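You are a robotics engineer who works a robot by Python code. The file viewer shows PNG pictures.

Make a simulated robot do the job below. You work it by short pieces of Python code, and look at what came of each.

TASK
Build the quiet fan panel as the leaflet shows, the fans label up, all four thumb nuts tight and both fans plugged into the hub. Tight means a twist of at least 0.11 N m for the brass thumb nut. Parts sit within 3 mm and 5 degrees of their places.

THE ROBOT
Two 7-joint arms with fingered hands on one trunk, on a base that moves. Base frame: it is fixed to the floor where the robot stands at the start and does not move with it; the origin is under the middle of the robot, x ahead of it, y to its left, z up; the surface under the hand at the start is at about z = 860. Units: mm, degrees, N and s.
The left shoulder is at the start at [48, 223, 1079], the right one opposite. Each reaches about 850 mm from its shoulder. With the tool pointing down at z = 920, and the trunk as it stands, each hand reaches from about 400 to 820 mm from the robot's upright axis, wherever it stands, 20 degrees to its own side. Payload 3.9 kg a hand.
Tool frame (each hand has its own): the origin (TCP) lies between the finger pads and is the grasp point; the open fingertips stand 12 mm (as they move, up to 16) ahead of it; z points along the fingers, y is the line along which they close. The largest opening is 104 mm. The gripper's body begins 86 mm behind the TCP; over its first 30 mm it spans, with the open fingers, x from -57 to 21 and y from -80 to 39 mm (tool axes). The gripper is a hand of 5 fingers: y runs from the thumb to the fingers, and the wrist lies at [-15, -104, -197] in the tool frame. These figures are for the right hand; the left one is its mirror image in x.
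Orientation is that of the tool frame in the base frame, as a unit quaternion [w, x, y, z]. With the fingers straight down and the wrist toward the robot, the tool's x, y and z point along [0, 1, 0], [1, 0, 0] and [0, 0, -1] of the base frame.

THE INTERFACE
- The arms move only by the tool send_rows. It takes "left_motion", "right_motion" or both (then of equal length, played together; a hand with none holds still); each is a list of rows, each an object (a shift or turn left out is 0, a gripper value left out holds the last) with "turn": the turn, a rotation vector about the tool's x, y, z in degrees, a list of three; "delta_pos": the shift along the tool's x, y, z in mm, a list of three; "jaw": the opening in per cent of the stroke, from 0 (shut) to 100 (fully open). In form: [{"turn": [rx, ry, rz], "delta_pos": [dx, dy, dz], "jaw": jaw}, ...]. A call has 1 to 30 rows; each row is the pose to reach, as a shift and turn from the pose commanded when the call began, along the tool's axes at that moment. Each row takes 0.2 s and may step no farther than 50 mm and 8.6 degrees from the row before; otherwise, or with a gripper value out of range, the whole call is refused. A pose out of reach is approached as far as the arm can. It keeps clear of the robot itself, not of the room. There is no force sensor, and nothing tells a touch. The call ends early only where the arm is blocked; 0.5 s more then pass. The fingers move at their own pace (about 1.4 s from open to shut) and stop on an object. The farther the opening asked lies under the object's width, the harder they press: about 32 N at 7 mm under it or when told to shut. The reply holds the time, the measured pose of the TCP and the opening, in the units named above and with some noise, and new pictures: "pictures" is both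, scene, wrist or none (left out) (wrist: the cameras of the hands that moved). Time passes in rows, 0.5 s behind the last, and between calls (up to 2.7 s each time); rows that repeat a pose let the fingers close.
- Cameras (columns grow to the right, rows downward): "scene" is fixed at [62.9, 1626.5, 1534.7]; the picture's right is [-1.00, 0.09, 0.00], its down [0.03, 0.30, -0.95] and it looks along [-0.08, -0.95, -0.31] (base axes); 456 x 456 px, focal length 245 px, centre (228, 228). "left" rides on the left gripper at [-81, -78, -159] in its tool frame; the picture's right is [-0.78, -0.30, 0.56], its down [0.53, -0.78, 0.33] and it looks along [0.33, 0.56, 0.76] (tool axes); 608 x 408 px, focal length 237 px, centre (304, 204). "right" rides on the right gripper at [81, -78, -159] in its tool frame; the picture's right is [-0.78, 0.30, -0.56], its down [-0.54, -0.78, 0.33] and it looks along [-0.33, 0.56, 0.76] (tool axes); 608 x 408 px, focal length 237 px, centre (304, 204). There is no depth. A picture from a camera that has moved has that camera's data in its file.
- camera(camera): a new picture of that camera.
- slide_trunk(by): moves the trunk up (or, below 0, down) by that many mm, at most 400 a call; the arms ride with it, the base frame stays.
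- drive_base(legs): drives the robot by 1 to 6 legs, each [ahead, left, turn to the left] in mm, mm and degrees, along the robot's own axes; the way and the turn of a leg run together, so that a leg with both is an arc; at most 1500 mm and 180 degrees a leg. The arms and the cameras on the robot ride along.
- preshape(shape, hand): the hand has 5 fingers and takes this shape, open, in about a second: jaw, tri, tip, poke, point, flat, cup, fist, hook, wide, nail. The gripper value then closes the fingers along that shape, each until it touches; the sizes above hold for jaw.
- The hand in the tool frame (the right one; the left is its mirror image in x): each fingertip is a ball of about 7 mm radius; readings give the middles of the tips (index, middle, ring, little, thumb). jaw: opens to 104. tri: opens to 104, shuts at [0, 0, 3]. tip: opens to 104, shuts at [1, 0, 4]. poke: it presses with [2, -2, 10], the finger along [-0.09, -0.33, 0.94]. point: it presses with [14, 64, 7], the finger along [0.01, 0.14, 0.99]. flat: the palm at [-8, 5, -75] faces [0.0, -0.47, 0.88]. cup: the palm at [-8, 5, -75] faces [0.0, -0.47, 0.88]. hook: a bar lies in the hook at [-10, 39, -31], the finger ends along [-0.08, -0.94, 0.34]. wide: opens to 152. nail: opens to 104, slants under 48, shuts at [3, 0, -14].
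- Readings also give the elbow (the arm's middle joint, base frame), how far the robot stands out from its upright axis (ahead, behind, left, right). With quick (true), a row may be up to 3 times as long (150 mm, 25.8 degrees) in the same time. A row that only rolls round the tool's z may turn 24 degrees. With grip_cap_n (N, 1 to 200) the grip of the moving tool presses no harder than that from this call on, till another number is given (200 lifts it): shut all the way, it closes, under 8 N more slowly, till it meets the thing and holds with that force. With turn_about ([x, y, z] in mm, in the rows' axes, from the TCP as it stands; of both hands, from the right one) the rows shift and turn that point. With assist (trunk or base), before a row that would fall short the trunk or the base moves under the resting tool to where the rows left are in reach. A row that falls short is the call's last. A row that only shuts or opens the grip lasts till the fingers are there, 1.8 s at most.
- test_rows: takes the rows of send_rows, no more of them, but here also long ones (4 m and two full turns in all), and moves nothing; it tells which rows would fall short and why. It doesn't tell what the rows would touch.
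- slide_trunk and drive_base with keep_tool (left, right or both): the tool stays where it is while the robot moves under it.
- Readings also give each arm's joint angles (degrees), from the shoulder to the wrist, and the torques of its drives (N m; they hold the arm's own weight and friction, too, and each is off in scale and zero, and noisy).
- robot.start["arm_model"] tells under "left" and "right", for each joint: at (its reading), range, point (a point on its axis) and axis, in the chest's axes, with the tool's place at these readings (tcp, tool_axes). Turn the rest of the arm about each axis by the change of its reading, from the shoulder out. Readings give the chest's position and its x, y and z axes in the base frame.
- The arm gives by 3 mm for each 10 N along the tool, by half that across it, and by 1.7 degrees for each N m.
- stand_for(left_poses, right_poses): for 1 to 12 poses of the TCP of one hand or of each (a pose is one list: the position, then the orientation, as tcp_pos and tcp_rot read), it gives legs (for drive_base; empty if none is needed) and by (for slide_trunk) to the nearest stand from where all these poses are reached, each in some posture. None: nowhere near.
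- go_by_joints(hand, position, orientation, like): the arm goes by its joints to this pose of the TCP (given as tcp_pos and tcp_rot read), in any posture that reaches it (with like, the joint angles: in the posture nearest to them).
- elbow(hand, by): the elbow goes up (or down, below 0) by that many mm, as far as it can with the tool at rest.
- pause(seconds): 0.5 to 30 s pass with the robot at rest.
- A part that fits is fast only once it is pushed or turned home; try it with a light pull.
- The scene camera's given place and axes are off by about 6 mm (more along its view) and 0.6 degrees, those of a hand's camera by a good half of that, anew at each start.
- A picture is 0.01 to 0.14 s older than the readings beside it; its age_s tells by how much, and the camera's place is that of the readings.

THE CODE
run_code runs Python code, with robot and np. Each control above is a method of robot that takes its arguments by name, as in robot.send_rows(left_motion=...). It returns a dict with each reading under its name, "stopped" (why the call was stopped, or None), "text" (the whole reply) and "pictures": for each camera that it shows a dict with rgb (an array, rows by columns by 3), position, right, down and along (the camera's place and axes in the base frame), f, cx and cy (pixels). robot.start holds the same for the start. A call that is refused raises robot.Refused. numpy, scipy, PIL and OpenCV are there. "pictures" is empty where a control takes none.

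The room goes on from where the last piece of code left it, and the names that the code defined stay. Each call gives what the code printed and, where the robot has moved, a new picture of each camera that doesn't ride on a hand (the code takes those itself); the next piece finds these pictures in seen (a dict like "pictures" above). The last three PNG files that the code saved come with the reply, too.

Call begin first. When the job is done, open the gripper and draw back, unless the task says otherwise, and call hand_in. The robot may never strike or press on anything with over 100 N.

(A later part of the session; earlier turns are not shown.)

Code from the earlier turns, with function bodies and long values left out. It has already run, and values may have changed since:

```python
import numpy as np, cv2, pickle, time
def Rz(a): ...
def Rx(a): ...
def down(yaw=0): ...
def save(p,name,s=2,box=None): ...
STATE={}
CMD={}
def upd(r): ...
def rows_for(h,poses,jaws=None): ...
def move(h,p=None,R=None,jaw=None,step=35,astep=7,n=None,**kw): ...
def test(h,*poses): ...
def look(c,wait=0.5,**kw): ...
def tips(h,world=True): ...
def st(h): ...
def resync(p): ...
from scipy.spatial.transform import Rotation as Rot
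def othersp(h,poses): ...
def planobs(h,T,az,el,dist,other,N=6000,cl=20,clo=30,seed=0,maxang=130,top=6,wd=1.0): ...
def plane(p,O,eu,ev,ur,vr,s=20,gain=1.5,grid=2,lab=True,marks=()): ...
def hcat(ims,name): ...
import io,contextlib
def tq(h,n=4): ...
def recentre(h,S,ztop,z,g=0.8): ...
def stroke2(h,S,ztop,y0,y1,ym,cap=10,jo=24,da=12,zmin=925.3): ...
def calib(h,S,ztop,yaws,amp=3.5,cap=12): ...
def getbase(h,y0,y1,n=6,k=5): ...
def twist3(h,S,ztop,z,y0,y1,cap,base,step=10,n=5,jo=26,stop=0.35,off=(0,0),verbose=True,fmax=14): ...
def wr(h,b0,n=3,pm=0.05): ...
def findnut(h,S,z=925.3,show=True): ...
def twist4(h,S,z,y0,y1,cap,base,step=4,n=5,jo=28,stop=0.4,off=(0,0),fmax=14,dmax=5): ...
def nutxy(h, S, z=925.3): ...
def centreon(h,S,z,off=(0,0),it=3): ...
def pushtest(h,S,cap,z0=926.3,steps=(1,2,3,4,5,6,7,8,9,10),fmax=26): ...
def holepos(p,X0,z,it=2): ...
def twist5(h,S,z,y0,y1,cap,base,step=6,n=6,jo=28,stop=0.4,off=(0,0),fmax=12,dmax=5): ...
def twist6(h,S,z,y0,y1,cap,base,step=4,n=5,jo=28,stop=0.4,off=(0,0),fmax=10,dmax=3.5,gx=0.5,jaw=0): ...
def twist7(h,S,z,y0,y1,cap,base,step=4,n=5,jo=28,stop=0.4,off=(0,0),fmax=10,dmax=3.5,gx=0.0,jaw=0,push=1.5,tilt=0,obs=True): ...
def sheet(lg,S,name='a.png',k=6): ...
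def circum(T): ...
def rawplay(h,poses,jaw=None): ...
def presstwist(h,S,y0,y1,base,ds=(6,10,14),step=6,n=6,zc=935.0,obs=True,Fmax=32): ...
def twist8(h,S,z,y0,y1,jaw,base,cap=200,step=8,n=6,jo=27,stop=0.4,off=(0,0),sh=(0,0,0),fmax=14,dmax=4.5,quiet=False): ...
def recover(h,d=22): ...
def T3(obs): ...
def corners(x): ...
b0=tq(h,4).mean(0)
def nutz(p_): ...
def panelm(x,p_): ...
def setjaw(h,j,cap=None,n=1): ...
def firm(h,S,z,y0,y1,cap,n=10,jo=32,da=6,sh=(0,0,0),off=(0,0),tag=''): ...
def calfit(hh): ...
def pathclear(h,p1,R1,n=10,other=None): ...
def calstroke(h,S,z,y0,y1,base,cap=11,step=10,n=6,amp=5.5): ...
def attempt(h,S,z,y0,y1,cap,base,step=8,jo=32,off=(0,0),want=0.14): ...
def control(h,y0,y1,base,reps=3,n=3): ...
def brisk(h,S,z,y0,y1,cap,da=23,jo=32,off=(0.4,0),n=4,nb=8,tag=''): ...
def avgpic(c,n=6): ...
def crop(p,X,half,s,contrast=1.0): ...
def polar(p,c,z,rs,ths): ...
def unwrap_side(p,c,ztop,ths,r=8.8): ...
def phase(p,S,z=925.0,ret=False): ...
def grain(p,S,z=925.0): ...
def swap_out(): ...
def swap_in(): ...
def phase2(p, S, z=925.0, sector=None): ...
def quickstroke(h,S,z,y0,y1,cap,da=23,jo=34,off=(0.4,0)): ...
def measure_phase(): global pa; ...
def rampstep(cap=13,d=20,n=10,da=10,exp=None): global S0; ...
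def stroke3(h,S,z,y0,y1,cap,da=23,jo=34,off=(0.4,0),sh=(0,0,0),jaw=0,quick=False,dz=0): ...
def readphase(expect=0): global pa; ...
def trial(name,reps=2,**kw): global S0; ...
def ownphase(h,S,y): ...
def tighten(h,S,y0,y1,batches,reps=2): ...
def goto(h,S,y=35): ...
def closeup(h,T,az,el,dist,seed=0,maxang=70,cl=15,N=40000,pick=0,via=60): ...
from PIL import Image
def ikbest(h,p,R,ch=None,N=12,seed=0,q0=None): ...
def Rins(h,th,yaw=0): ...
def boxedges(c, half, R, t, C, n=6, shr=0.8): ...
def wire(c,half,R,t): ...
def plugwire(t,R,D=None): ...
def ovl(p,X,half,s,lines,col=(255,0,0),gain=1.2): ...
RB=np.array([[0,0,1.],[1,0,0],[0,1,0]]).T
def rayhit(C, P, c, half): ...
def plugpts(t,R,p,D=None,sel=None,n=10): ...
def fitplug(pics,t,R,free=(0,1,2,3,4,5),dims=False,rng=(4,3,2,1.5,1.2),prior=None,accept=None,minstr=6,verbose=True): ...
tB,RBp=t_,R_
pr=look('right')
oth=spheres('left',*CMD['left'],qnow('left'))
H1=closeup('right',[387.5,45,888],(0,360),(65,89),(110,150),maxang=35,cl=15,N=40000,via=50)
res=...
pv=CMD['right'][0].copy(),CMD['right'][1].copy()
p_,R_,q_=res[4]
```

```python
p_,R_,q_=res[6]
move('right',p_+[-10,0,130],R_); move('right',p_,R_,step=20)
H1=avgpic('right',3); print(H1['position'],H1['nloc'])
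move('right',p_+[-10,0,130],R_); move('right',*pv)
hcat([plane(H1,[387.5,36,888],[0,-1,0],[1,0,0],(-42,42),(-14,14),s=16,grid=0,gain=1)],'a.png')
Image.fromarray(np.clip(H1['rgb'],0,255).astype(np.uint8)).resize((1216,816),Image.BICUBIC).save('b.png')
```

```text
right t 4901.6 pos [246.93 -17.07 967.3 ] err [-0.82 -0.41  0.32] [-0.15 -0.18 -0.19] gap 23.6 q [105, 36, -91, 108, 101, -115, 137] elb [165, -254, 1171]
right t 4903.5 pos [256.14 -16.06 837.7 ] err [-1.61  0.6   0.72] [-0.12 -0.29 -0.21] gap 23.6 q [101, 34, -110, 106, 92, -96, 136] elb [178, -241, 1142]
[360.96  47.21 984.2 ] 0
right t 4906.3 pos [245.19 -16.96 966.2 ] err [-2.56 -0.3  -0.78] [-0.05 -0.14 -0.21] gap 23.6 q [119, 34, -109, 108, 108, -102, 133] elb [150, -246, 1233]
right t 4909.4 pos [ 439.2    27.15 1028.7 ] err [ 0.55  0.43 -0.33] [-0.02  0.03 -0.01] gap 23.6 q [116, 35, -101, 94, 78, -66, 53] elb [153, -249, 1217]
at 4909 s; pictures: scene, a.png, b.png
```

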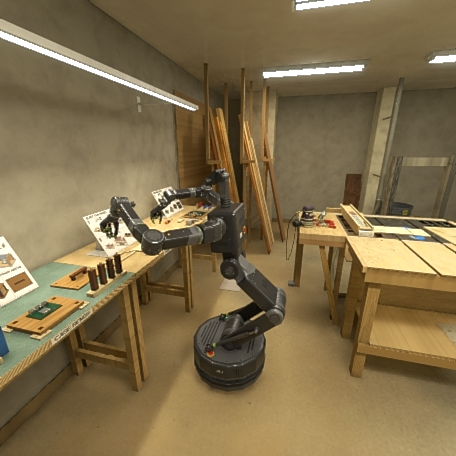

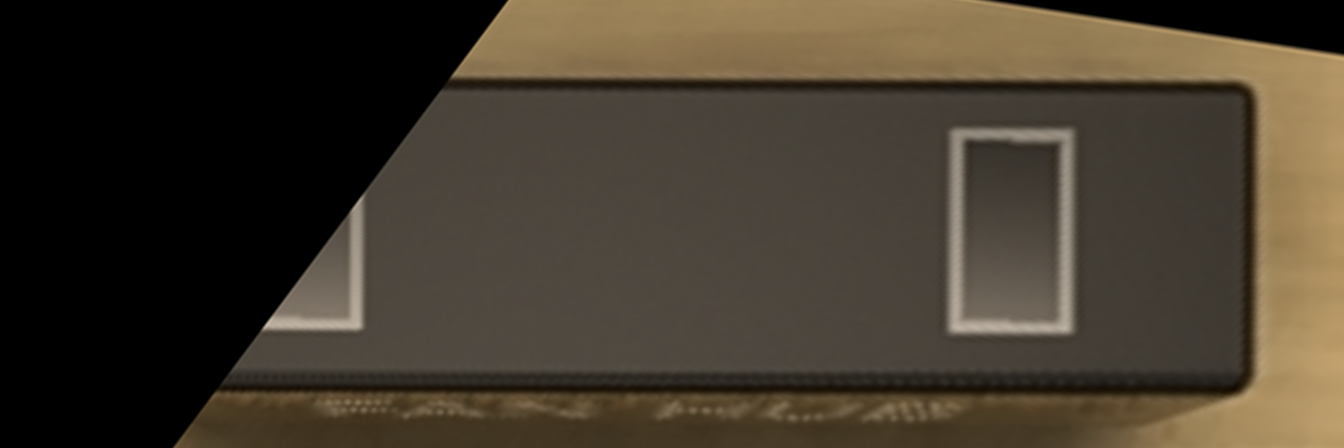

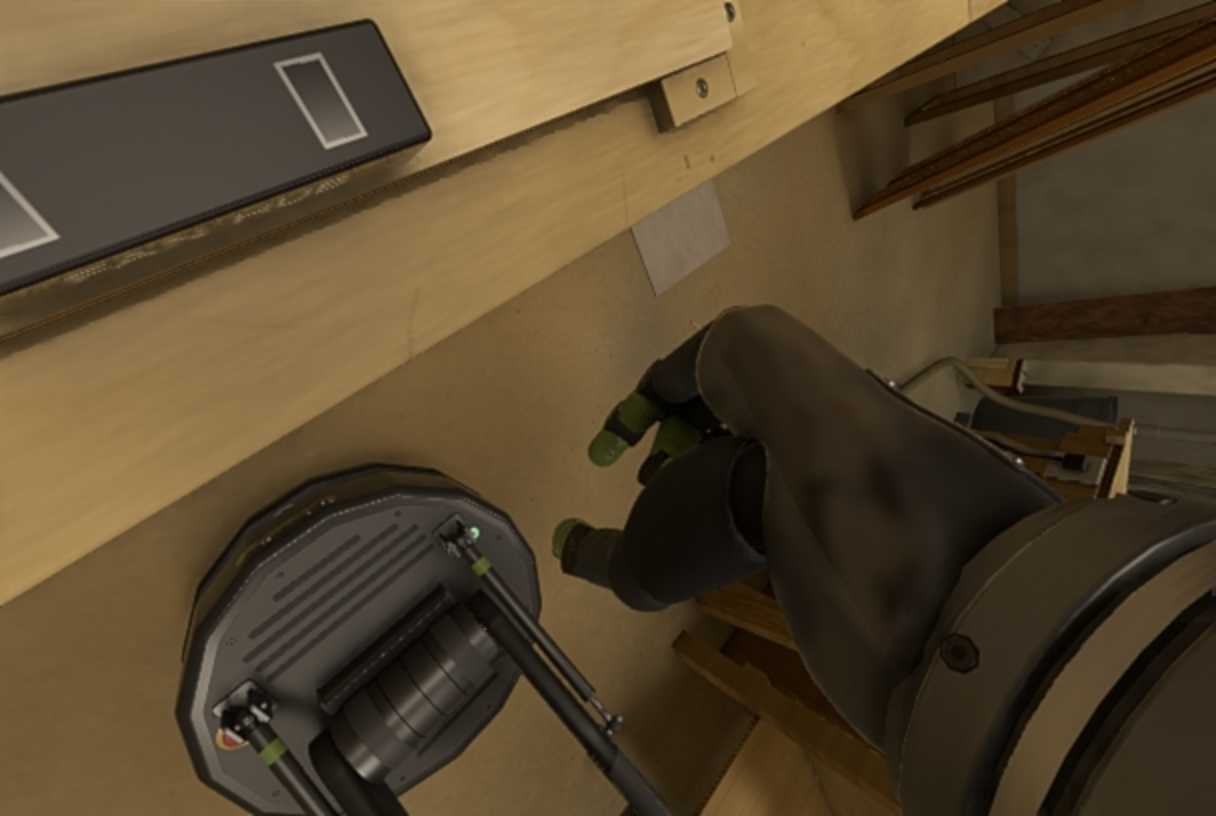

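```python
upd(robot.elbow(hand='right',by=-100))
PC={'right':np.array([0.9,0,3.3]),'left':np.array([-0.4,0.4,3.3])}
Rp=Rz(-10)@Rx(5)@down(0)
pp=tB-Rp@PC['right']
pathclear('right',pp+[0,0,110],Rp)
print(test('right',(pp+[0,0,110],Rp),(pp,Rp)))
move('right',pp+[0,0,110],Rp); move('right',pp+[0,0,28],Rp,step=20)
p=look('right'); print(p['pt']-CMD['right'][0], np.degrees(Rot.from_matrix(p['Rt']@Rp.T).as_rotvec()))
t_,R_=fitplug([p,pr],tB,RBp,prior=[1,1,1,3,3,3],rng=(2,2,1.5,1.2)); print(t_,R_[:,2])
save(p,'a.png'); hcat([ovl(p,tB,40,9,plugwire(t_,R_))],'b.png')
```

```text
path env 51 other 71 ok True
every row is in reach
right fingertips at the last pose, as now bent (base frame): [[483.0, 64.0, 868.0], [456.0, 64.0, 918.0], [445.0, 52.0, 925.0], [438.0, 42.0, 930.0], [448.0, 84.0, 869.0]]
right t 4912.5 pos [410.33 228.1  980.8 ] err [-1.76 -0.06 -1.14] [-0.07  0.23  0.17] gap 23.6 q [93, 3, -76, 82, 49, -95, 84] elb [220, -73, 1114]
right t 4913.9 pos [411.78 229.37 900.4 ] err [-0.31  1.22  0.46] [0.09 0.24 0.33] gap 23.6 q [86, 4, -82, 83, 43, -89, 87] elb [214, -77, 1070]
pic 1609 loc 105 / 111 med 0.12 corr [ 1.18 -0.25  0.05  0.03  0.07 -0.02]
[0.09 0.03 1.49] [0.05 0.18 0.31]
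fit [-0.   -0.56  0.8  -5.29 -0.6  -0.65] n [61, 60] med 0.26 inl 0.73 sd [0.08 0.08 0.24 1.06 0.69 0.38]
fit [-0.19  0.14  0.83  0.39  1.93  0.44] n [60, 50] med 0.13 inl 0.84 sd [0.07 0.08 0.26 1.07 0.59 0.35]
[412.11 228.9  870.36] [ 0.16  0.97 -0.18]
at 4914 s; pictures: scene, a.png, b.png
```

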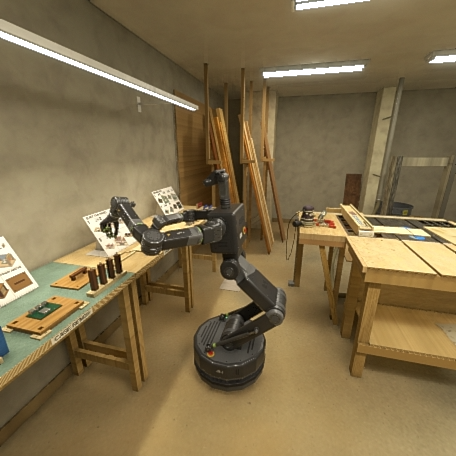

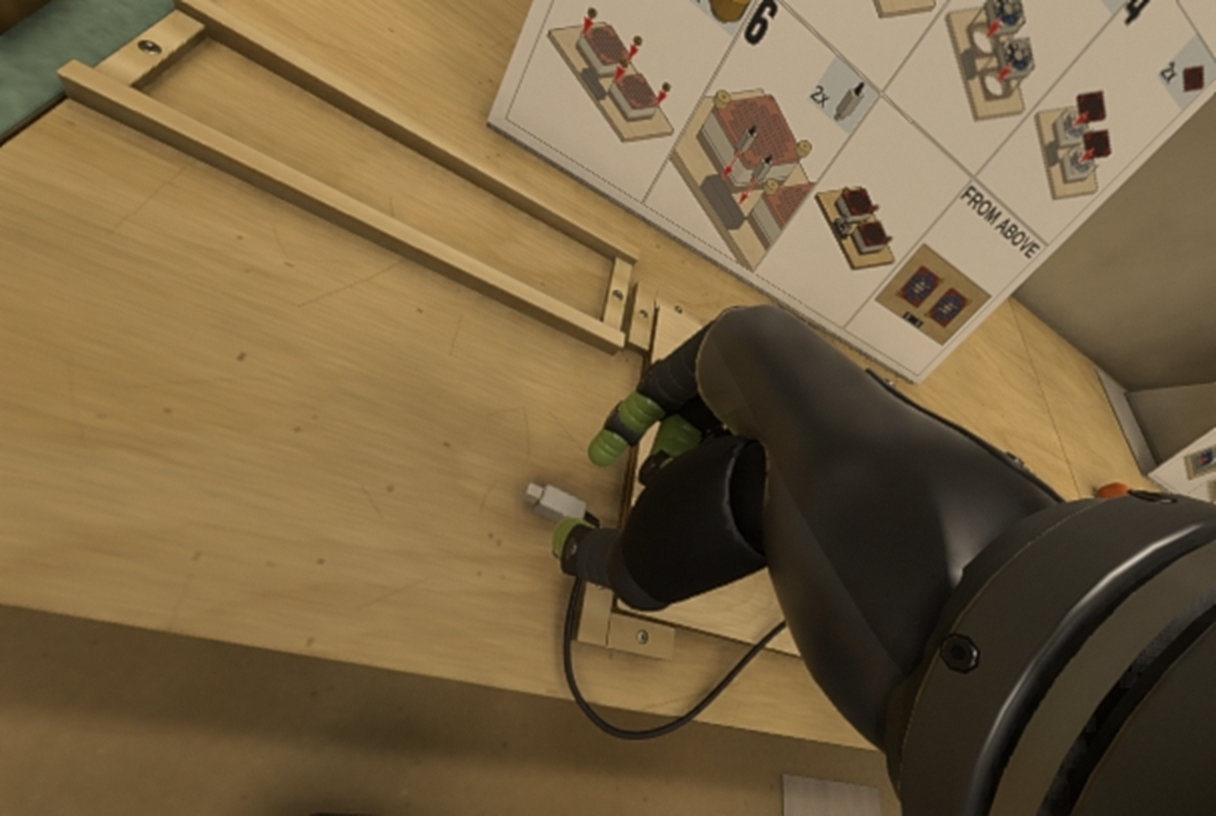

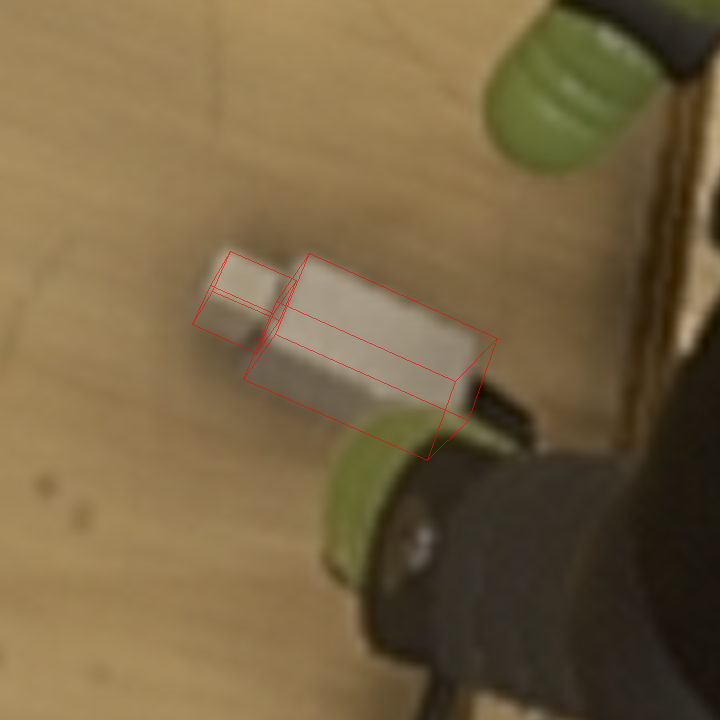

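```python
resync(p)
move('right',pp+[0,0,8],Rp,step=10)
p=look('right'); print(p['pt']-CMD['right'][0]); resync(p)
move('right',pp+[0,0,0.5],Rp,step=4)
setjaw('right',0,cap=7,n=1); st('right'); print(tips('right',False)[[0,4]])
p1=look('right'); print(p1['pt']-pp)
move('right',pp+[0,4,14],Rp,step=5)
p2=look('right'); print(tips('right',False)[[0,4]])
hcat([ovl(p1,tB,40,8,plugwire(tB,RBp)),ovl(p2,tB+[0,4,13.5],40,8,plugwire(tB+[0,4,13.5],RBp))],'b.png')
```

```text
right t 4915.5 pos [412.31 229.99 879.9 ] err [ 0.21  1.83 -0.04] [ 0.05 -0.15 -0.2 ] gap 23.6 q [84, 4, -83, 82, 41, -88, 88] elb [218, -76, 1058]
pic 1610 loc 98 / 103 med 0.12 corr [ 0.86 -0.    0.4   0.03 -0.   -0.01]
[ 0.4   0.37 -0.21]
right t 4916.7 pos [410.06 228.85 872.8 ] err [-2.04  0.7   0.36] [ 0.05 -0.15 -0.2 ] gap 23.9 q [83, 4, -84, 82, 40, -87, 89] elb [217, -80, 1051]
right t 4917.5 pos [409.74 228.84 873.  ] err [-2.35  0.69  0.56] [-0.04 -0.08 -0.2 ] gap 6.7 q [83, 4, -84, 82, 40, -88, 89] elb [212, -76, 1054]
[[  1.1  11.8   4.6]
 [  0.  -12.1   4.3]]
pic 1611 loc 97 / 105 med 0.12 corr [ 0.98  0.08  1.12  0.   -0.09 -0.01]
[-1.14 -0.57  0.49]
right t 4919.0 pos [412.23 231.66 886.3 ] err [ 0.13 -0.49  0.36] [ 0.05 -0.15 -0.2 ] gap 4.8 q [84, 3, -84, 82, 42, -88, 89] elb [218, -75, 1062]
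pic 1612 loc 98 / 103 med 0.11 corr [ 1.86 -0.13  0.56  0.04  0.03  0.02]
[[  1.    9.6   3.6]
 [  0.5 -11.2   2.7]]
at 4920 s; pictures: scene, b.png
```

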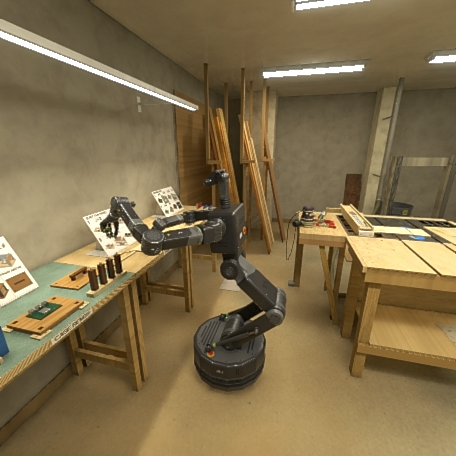

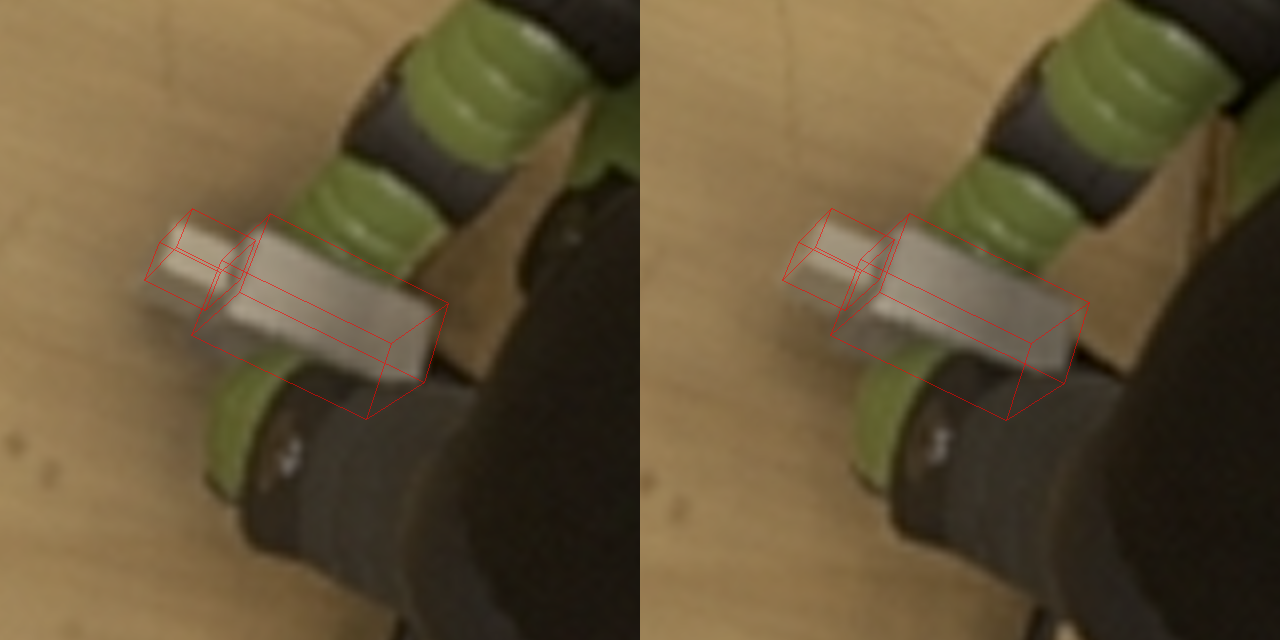

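```python
resync(p2)
cB=np.array([418,278,867.6])
Rp0=Rx(5)@down(0)
move('right',cB+[0,0,14]-Rp0@PC['right'],Rp0,step=15)
Rp1=Rx(32)@down(0)
oth=othersp('right',[CMD['right'],(cB-Rp1@PC['right'],Rp1)])
res=planobs('left',cB+[0,0,5],(100,185),(10,30),(150,230),oth,N=30000,cl=20,clo=30,maxang=110,top=8,wd=0.6)
```

```text
right t 4920.8 pos [418.19 278.74 884.7 ] err [ 0.19  1.92 -0.11] [ 0.02 -0.01 -0.14] gap 4.8 q [86, -2, -84, 74, 44, -80, 80] elb [220, -40, 1070]
0 p [485. 386. 914.] z [ 0.76 -0.04 -0.65] D 152 az 153 el 29 uv 214 -14 ang 50 q [ 47.  55. -55. 106. -16. -32.  69.] cl 21 42 elb [ 43. 634. 974.]
1 p [477. 369. 916.] z [ 0.85 -0.08 -0.52] D 150 az 157 el 15 uv 163 -17 ang 61 q [ 35.  50. -44. 106. -38. -23.  75.] cl 23 46 elb [ 22. 618. 933.]
2 p [466. 391. 915.] z [ 0.87  0.03 -0.49] D 157 az 156 el 11 uv 173 -59 ang 62 q [ 39.  55. -52. 109. -43. -32.  80.] cl 22 48 elb [ 20. 636. 957.]
3 p [482. 359. 941.] z [ 0.87 -0.26 -0.43] D 155 az 161 el 30 uv 196 132 ang 65 q [ 29.  42. -34. 104. -49. -24. 100.] cl 28 45 elb [ 14. 585. 892.]
4 p [436. 403. 919.] z [ 0.89  0.08 -0.45] D 156 az 175 el 27 uv 236 102 ang 70 q [ 46.  51. -69. 114. -46. -75. 112.] cl 24 50 elb [ 47. 619. 954.]
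5 p [475. 395. 928.] z [ 0.84 -0.13 -0.53] D 167 az 150 el 23 uv 236 1 ang 59 q [ 33.  53. -40. 106. -36. -23.  84.] cl 21 54 elb [ 10. 628. 938.]
6 p [461. 415. 923.] z [ 0.78  0.07 -0.63] D 173 az 152 el 24 uv 232 -63 ang 52 q [ 49.  61. -60. 113. -22. -39.  74.] cl 30 44 elb [ 26. 655. 998.]
7 p [432. 430. 915.] z [ 0.65  0.22 -0.72] D 178 az 161 el 29 uv 232 -84 ang 44 q [ 60.  62. -73. 120. -10. -60.  72.] cl 22 32 elb [  40.  658. 1025.]
120 cands
at 4921 s; pictures: scene
```

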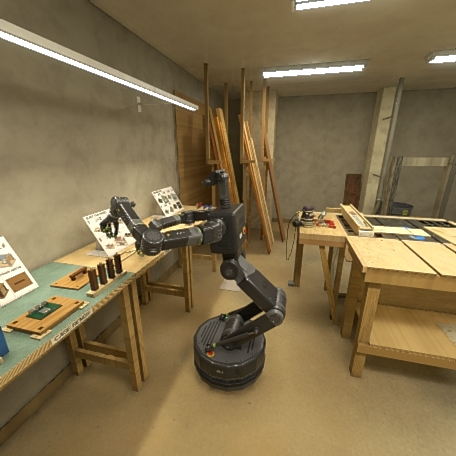

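```python
p_,R_,q_=res[7]; p_=p_+[0,5,8]
pathclear('left',p_+[0,0,110],R_)
move('left',p_+[0,0,110],R_); 
pathclear('left',p_,R_)
move('left',p_,R_,step=20)
pl=look('left'); p=look('right',0)
t0=p['pt']+p['Rt']@PC['right']; R0=p['Rt']@Rp.T@RBp
t_,R_=fitplug([p,pl],t0,R0,prior=[2,2,2,8,8,8]); print(t_-t0,R_[:,2],R_[:,1])
save(pl,'a.png'); hcat([ovl(p,t_,36,9,plugwire(t_,R_)),ovl(pl,t_,54,6,plugwire(t_,R_))],'b.png')
```

```text
path env 61 other 8 ok True
left t 4923.0 pos [ 430.94  434.92 1031.3 ] err [-0.68 -0.18 -1.94] [-0.09 -0.05  0.15] gap 11.7 q [74, 66, -66, 125, 12, -65, 58] elb [43, 663, 1073]
path env 25 other 7 ok True
left t 4924.7 pos [429.79 435.14 921.8 ] err [-1.82  0.04 -1.44] [-0.09 -0.29  0.02] gap 11.7 q [60, 64, -71, 120, -9, -59, 71] elb [34, 658, 1033]
pic 1613 loc 17 / 18 med 0.13 corr [-0.35 -1.43  0.92 -0.01  0.   -0.02]
pic 1614 loc 116 / 124 med 0.12 corr [ 0.64 -0.09  0.1   0.02 -0.03 -0.02]
fit [-0.71  0.77 -0.1  -1.43  1.21  1.19] n [59, 54] med 0.25 inl 0.63 sd [0.11 0.05 0.11 0.51 0.7  0.53]
fit [-0.2  -0.15  0.28 -1.36  0.51 -1.01] n [53, 45] med 0.17 inl 0.77 sd [0.13 0.08 0.17 0.81 0.79 0.66]
[-0.91  0.62  0.18] [-0.01  0.99 -0.14] [ 1.    0.   -0.05]
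at 4925 s; pictures: scene, a.png, b.png
```

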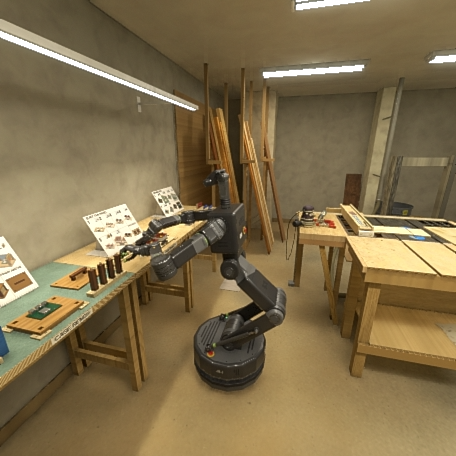

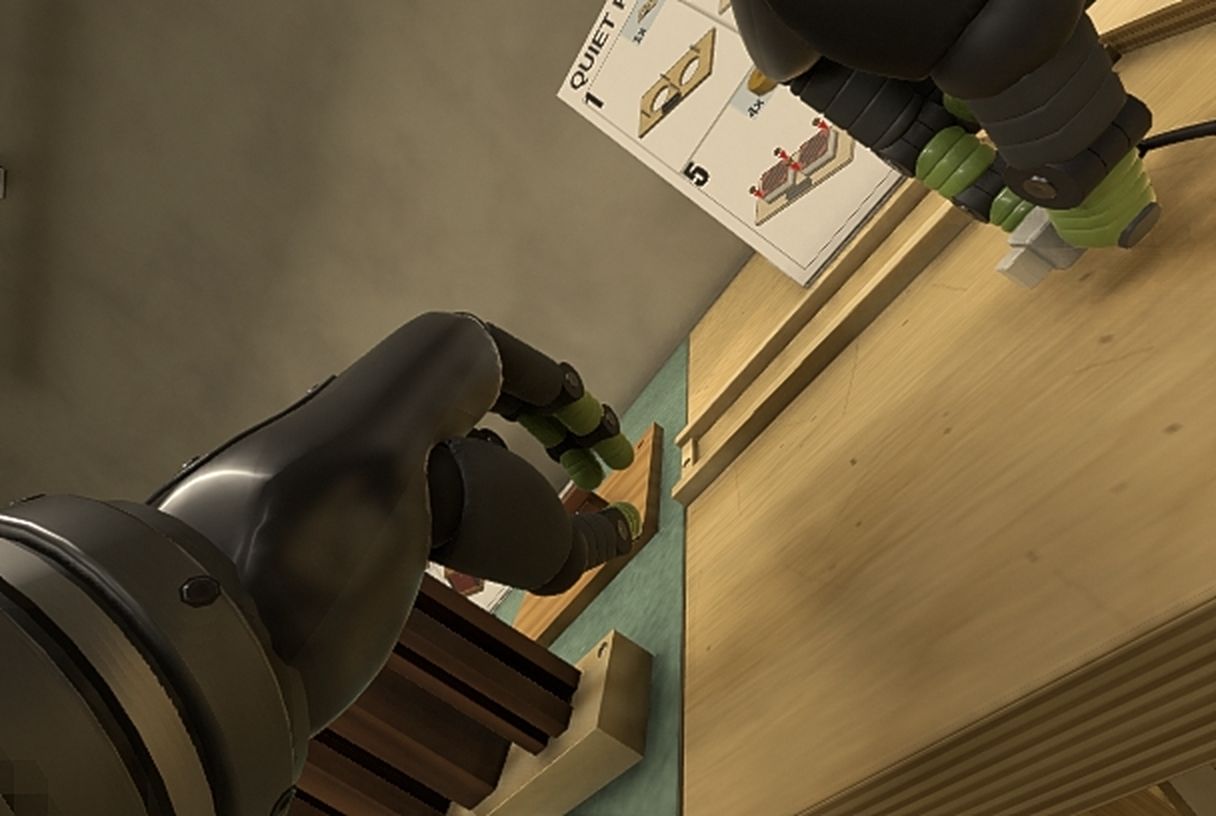

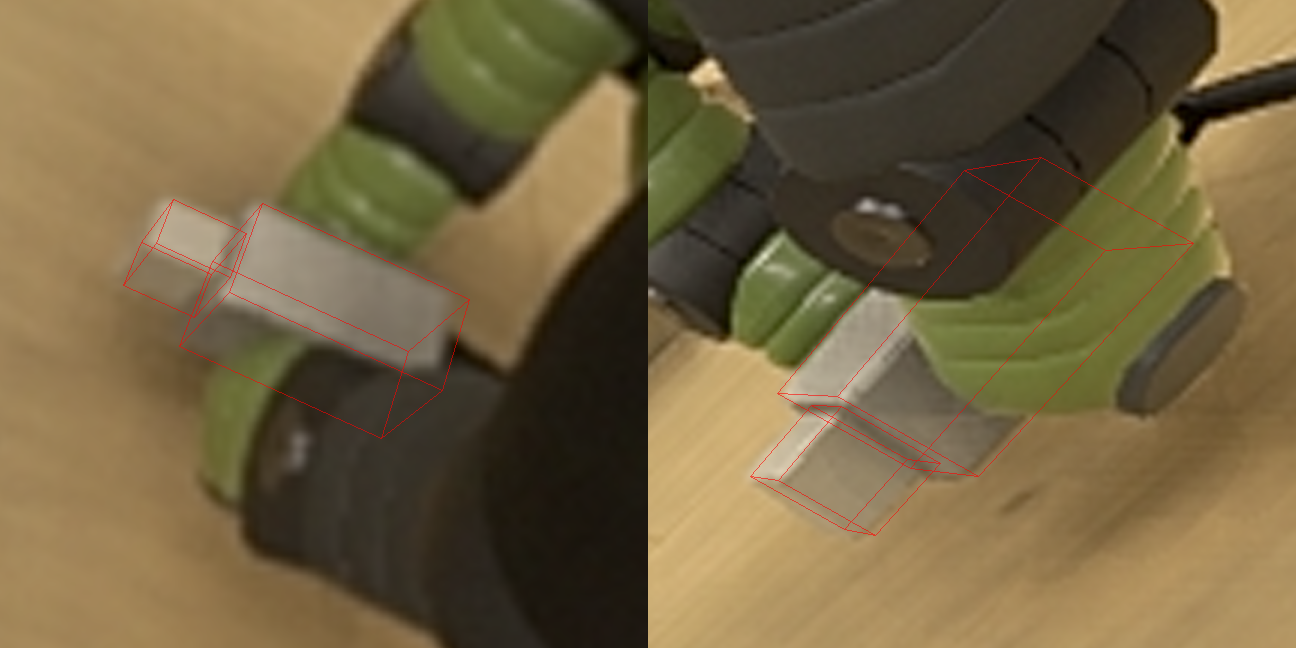

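```python
resync(p)
def inhand(p,t,R): return p['Rt'].T@(t-p['pt']), p['Rt'].T@R
def tool_for(g,t,R):
    Rt=R@g[1].T; return np.array(t,float)-Rt@g[0],Rt
gB=inhand(p,t_,R_); print(gB)
Ra=Rx(13)@down(0)
move('right',cB+[0,0,6]-Ra@gB[0],Ra,step=6)
b0=tq('right',2).mean(0)
p=look('right',0); resync(p)
move('right',cB+[0,0,0.2]-Ra@gB[0],Ra,step=3)
print(wr('right',b0,2))
setjaw('right',14,cap=7); st('right')
p=look('right'); pl=look('left',0); print(p['pt']+p['Rt']@PC['right'])
t_,R_=fitplug([p,pl],cB,RB,free=(0,1,5),prior=[2,2,2,8,8,8]); print(t_,R_[:,2])
hcat([ovl(p,t_,36,9,plugwire(t_,R_)),ovl(pl,t_,54,6,plugwire(t_,R_))],'b.png')
```

```text
(array([ 1.53, -0.91,  3.17]), array([[ 0.22,  0.  ,  0.98],
       [ 0.05,  1.  , -0.01],
       [-0.97,  0.05,  0.22]]))
!! right stopped in row 13 (right hand): the arm was blocked; the commanded pose is now the measured one err [ 5.   -0.64 32.97] [-23.63  -4.17  -0.62]
time_s: 4928.4
left_tcp_pos: [552.2, 261.9, 922.3]
left_tcp_rot: [0.208, 0.782, 0.498, 0.312]
left_finger_gap: 11.7
left_shape: tri
left_fingertips: [[-7.7, 13.1, 4.2], [9.1, 13.2, 4.0], [25.6, -7.8, -54.9], [35.9, -8.4, -61.0], [0.2, -13.6, 3.2]]
left_joint angles: [59.8, 64.0, -71.3, 120.4, -8.9, 
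Traceback (most recent call last):
  File "code237", line 7, in <module>
    move('right',cB+[0,0,6]-Ra@gB[0],Ra,step=6)
    ~~~~^^^^^^^^^^^^^^^^^^^^^^^^^^^^^^^^^^^^^^^
  File "code48", line 12, in play
    print('!!',h,r['stopped'],'err',e,a); print(r['text'][:300]); sync(h); raise RuntimeError('move fell short')
                                                                           ^^^^^^^^^^^^^^^^^^^^^^^^^^^^^^^^^^^^^
RuntimeError: move fell short
at 4928 s; pictures: scene
```

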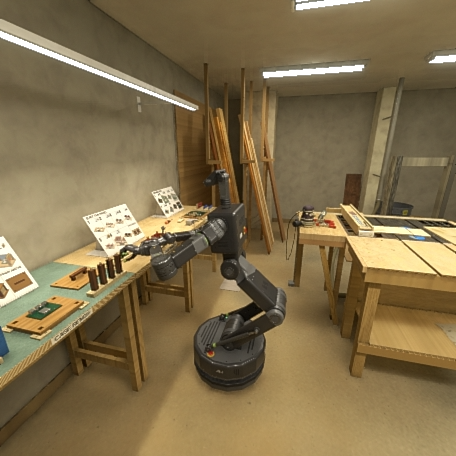

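```python
st('right'); st('left')
print(cB,gB[0],Ra.round(2),cB+[0,0,6]-Ra@gB[0], p['pt'],p['Rt'].round(2))
print(CMD['right'])
print(tips('right'),tips('right',False))
p=look('right'); pl=look('left',0)
save(p,'a.png'); save(pl,'b.png')
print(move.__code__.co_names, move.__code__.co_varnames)
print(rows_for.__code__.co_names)
print(STATE['text'] if 'text' in STATE else '')
```

```text
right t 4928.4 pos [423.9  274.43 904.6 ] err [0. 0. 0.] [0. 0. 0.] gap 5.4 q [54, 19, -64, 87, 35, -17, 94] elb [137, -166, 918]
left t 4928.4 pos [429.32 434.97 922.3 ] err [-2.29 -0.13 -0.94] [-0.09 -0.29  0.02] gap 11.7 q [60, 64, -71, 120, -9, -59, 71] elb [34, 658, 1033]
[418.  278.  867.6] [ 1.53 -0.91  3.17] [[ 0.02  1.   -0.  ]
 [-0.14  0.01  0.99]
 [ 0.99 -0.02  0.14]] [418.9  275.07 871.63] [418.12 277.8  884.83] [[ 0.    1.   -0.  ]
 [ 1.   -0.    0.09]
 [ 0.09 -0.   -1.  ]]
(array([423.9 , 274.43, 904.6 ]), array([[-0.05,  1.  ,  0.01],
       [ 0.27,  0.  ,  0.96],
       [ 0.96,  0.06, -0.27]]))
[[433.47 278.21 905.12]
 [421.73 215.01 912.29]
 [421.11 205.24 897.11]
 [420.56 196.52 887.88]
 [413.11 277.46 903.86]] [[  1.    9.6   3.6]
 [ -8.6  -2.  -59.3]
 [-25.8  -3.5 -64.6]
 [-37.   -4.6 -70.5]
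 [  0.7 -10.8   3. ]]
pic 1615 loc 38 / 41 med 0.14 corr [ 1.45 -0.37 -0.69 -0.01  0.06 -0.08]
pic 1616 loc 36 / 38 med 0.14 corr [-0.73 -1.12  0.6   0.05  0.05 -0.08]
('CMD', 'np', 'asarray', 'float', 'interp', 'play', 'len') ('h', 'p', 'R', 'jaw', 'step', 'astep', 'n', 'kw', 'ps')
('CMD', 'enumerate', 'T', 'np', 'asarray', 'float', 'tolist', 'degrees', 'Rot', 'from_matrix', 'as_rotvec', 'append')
at 4929 s; pictures: scene, a.png, b.png
```

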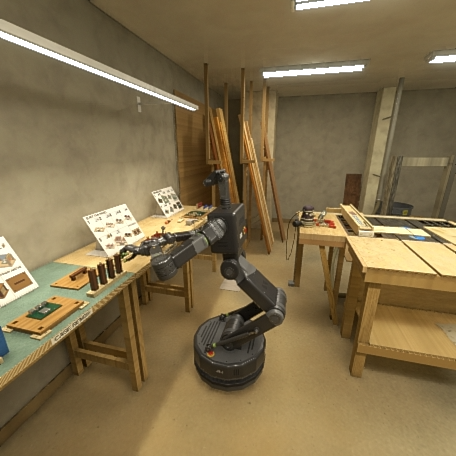

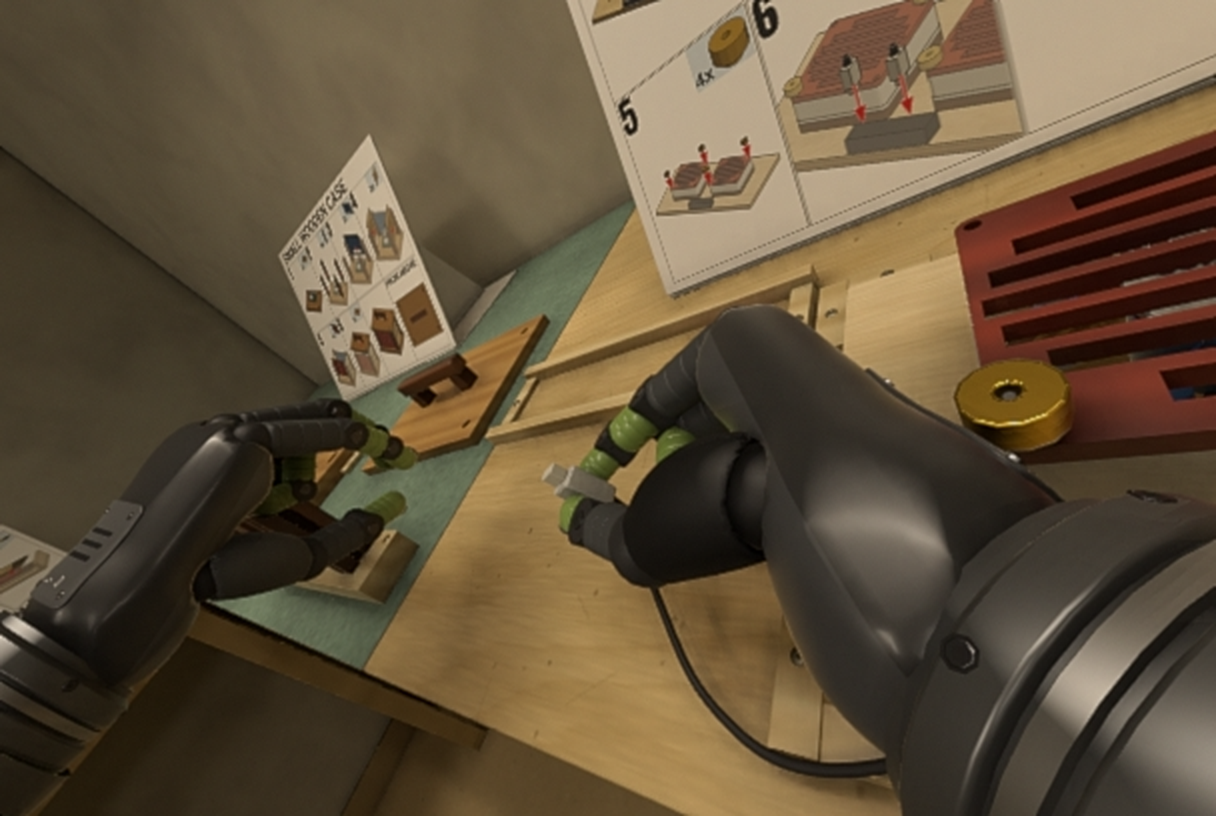

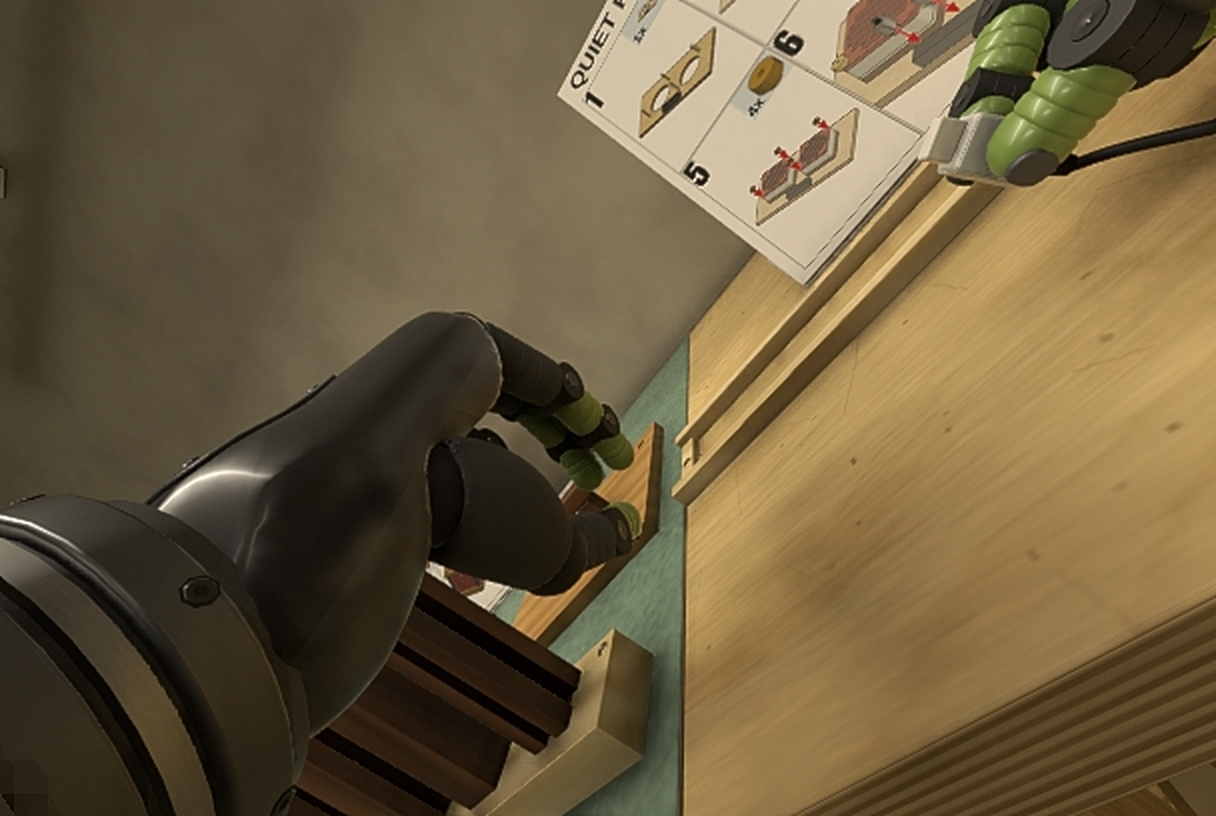

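```python
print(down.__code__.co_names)
import types,builtins,dis
def globs(code):
    s=set(i.argval for i in dis.get_instructions(code) if i.opname=='LOAD_GLOBAL')
    for c in code.co_consts:
        if isinstance(c,types.CodeType): s|=globs(c)
    return s
G_=globals(); used={}
for n_,f_ in list(G_.items()):
    if isinstance(f_,types.FunctionType) and f_.__code__.co_filename.startswith('code'):
        for g_ in globs(f_.__code__):
            if g_ in G_ and not isinstance(G_[g_],(types.FunctionType,types.ModuleType,type)): used.setdefault(g_,[]).append(n_)
for k_,v_ in used.items(): print(k_,v_[:8])
R0=np.array([[0,1,0],[1,0,0],[0,0,-1.]])
def down(yaw=0,_R=np.array([[0,1,0],[1,0,0],[0,0,-1.]])): return Rz(yaw)@_R
print(down(0))
resync(p)
move('right',CMD['right'][0]+[0,8,45],CMD['right'][1],step=12)
```

```text
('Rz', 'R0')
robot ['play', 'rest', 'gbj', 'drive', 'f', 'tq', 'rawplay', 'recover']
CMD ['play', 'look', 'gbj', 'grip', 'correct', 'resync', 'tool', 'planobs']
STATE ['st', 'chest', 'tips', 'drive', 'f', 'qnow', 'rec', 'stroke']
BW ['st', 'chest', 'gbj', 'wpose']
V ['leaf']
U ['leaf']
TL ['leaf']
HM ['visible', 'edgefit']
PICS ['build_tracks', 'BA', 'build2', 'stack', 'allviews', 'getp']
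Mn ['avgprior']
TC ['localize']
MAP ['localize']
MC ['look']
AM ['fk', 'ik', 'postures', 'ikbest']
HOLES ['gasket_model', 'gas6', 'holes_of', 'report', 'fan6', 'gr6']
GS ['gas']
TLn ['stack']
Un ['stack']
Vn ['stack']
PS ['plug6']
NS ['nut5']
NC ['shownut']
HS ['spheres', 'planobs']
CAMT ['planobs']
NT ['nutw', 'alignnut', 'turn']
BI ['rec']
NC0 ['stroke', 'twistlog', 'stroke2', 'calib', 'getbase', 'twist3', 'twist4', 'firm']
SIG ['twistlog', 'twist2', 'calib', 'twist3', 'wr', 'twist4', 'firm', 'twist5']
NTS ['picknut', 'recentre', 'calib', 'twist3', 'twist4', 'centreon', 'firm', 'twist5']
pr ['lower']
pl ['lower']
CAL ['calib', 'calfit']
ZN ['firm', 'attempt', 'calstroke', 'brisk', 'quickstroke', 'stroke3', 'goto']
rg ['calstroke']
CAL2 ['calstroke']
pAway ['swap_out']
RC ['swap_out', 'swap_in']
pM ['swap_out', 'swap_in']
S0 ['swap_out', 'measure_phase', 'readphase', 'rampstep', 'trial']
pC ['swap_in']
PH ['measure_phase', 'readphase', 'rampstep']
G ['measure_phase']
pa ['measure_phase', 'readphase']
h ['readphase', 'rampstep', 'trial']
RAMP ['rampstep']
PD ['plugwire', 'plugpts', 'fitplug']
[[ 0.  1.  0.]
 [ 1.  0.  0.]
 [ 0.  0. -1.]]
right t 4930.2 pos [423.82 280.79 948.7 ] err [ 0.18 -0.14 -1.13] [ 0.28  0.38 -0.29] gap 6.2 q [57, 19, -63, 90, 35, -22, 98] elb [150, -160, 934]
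at 4930 s; pictures: scene
```

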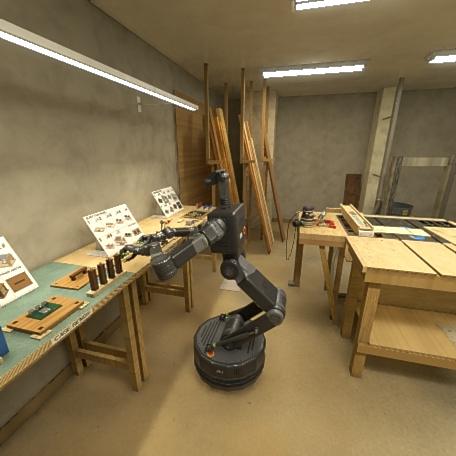

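```python
def mv(h,p,R=None,amax=15,dmax=60,**kw):
    R=CMD[h][1] if R is None else R
    a=np.degrees(Rot.from_matrix(CMD[h][1].T@R).magnitude()); d=np.linalg.norm(np.array(p,float)-CMD[h][0])
    assert a<=amax and d<=dmax,('guard',a,d)
    return move(h,p,R,**kw)
def big(h,p,R,env=15,oth=15,**kw):
    a,b=pathclear(h,np.array(p,float),R)
    assert a>=env and b>=oth,('clearance',a,b)
    return move(h,p,R,**kw)
print(pathclear('right',np.array([420,280,950.]),Rx(25)@down(0)))
mv('right',[420,280,950.],Rx(25)@down(0),amax=55)
p=look('right'); save(p,'a.png')
```

```text
path env 1 other 100 ok True
(np.float64(0.7109001066041003), np.float64(100.29798957832))
right t 4932.2 pos [420.99 280.4  948.  ] err [ 0.99  0.4  -2.  ] [ 0.26  0.68 -0.13] gap 6.6 q [85, 8, -77, 84, 48, -70, 86] elb [217, -101, 1070]
pic 1617 loc 115 / 121 med 0.12 corr [ 0.39  0.05 -0.28 -0.05  0.02 -0.04]
at 4933 s; pictures: scene, a.png
```

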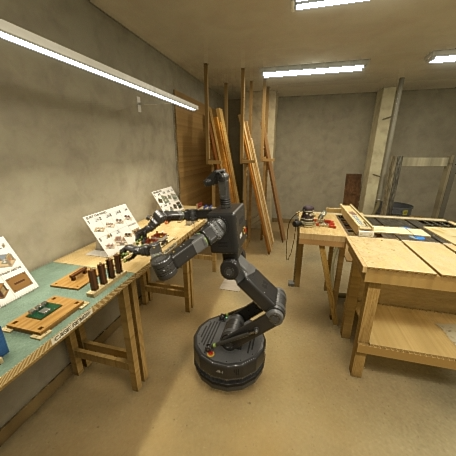

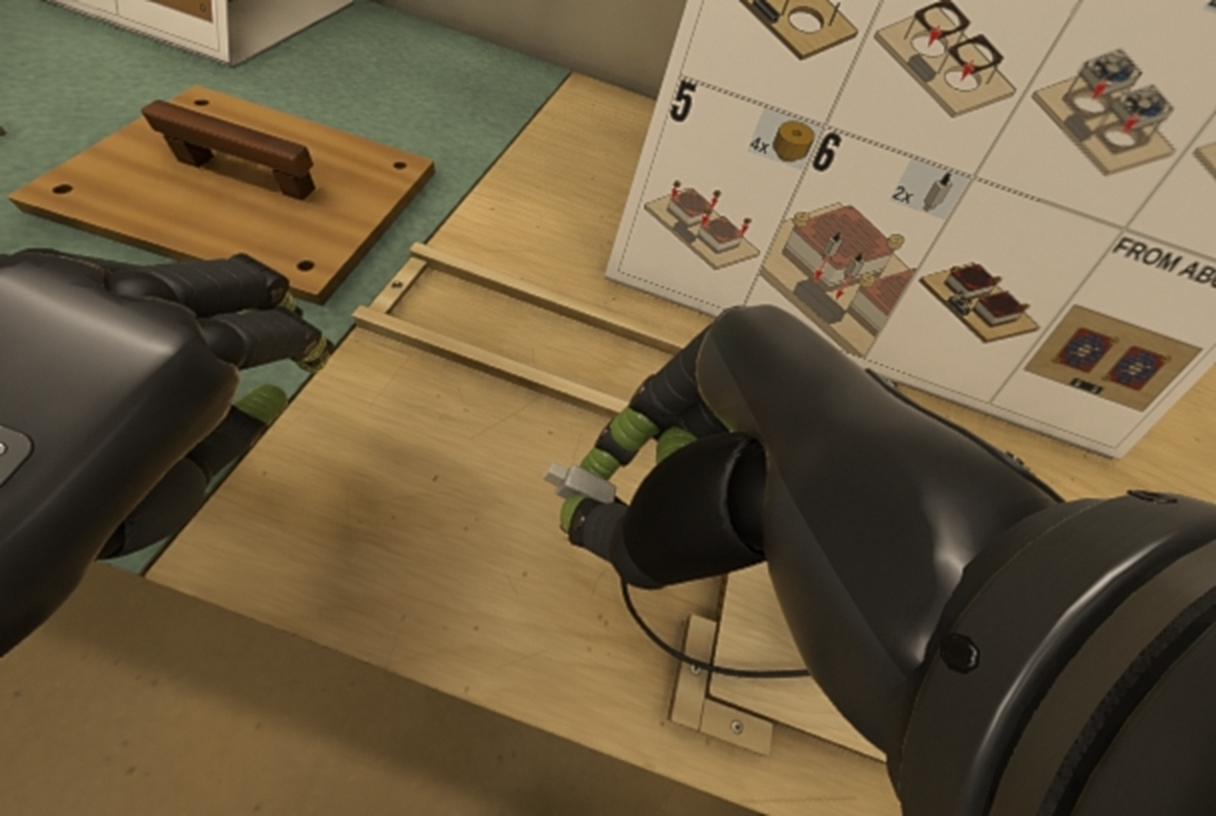

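```python
resync(p)
Ra=Rx(13)@down(0)
mv('right',cB+[0,0,40]-Ra@gB[0],Ra,step=15)
mv('right',cB+[0,0,8]-Ra@gB[0],Ra,step=12)
b0=tq('right',2).mean(0)
p=look('right',0); pl=look('left',0)
t_,R_=fitplug([p,pl],p['pt']+p['Rt']@gB[0],p['Rt']@gB[1],prior=[2,2,2,8,8,8]); print(t_,R_[:,2],R_[:,1]); print(inhand(p,t_,R_))
hcat([ovl(p,t_,36,9,plugwire(t_,R_)),ovl(pl,t_,54,6,plugwire(t_,R_))],'b.png')
```

```text
right t 4933.8 pos [418.48 276.18 910.  ] err [-0.43  0.39 -0.35] [-0.19 -0.1  -0.26] gap 6.7 q [87, 3, -83, 80, 47, -76, 83] elb [219, -73, 1077]
right t 4935.1 pos [417.9  276.61 876.9 ] err [-1.01  0.82 -1.45] [-0.2  -0.11 -0.17] gap 6.7 q [84, 3, -85, 79, 44, -73, 84] elb [214, -69, 1060]
pic 1618 loc 87 / 95 med 0.12 corr [ 0.74 -0.54 -0.44  0.04  0.   -0.01]
pic 1619 loc 22 / 24 med 0.15 corr [-0.29 -0.42 -0.01  0.01  0.01 -0.06]
fit [ 0.8   0.81 -0.64  5.82 -0.8   0.03] n [60, 60] med 0.34 inl 0.64 sd [0.12 0.05 0.12 0.52 0.78 0.53]
fit [-0.13  0.25  0.25  0.25  0.79  0.37] n [52, 56] med 0.17 inl 0.75 sd [0.14 0.04 0.12 0.51 0.92 0.59]
[418.4  279.49 875.04] [-0.02  0.99  0.11] [ 1.    0.02 -0.04]
(array([ 2.49, -0.24,  3.8 ]), array([[ 0.12,  0.01,  0.99],
       [ 0.05,  1.  , -0.02],
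       [-0.99,  0.05,  0.12]]))
at 4936 s; pictures: scene, b.png
```

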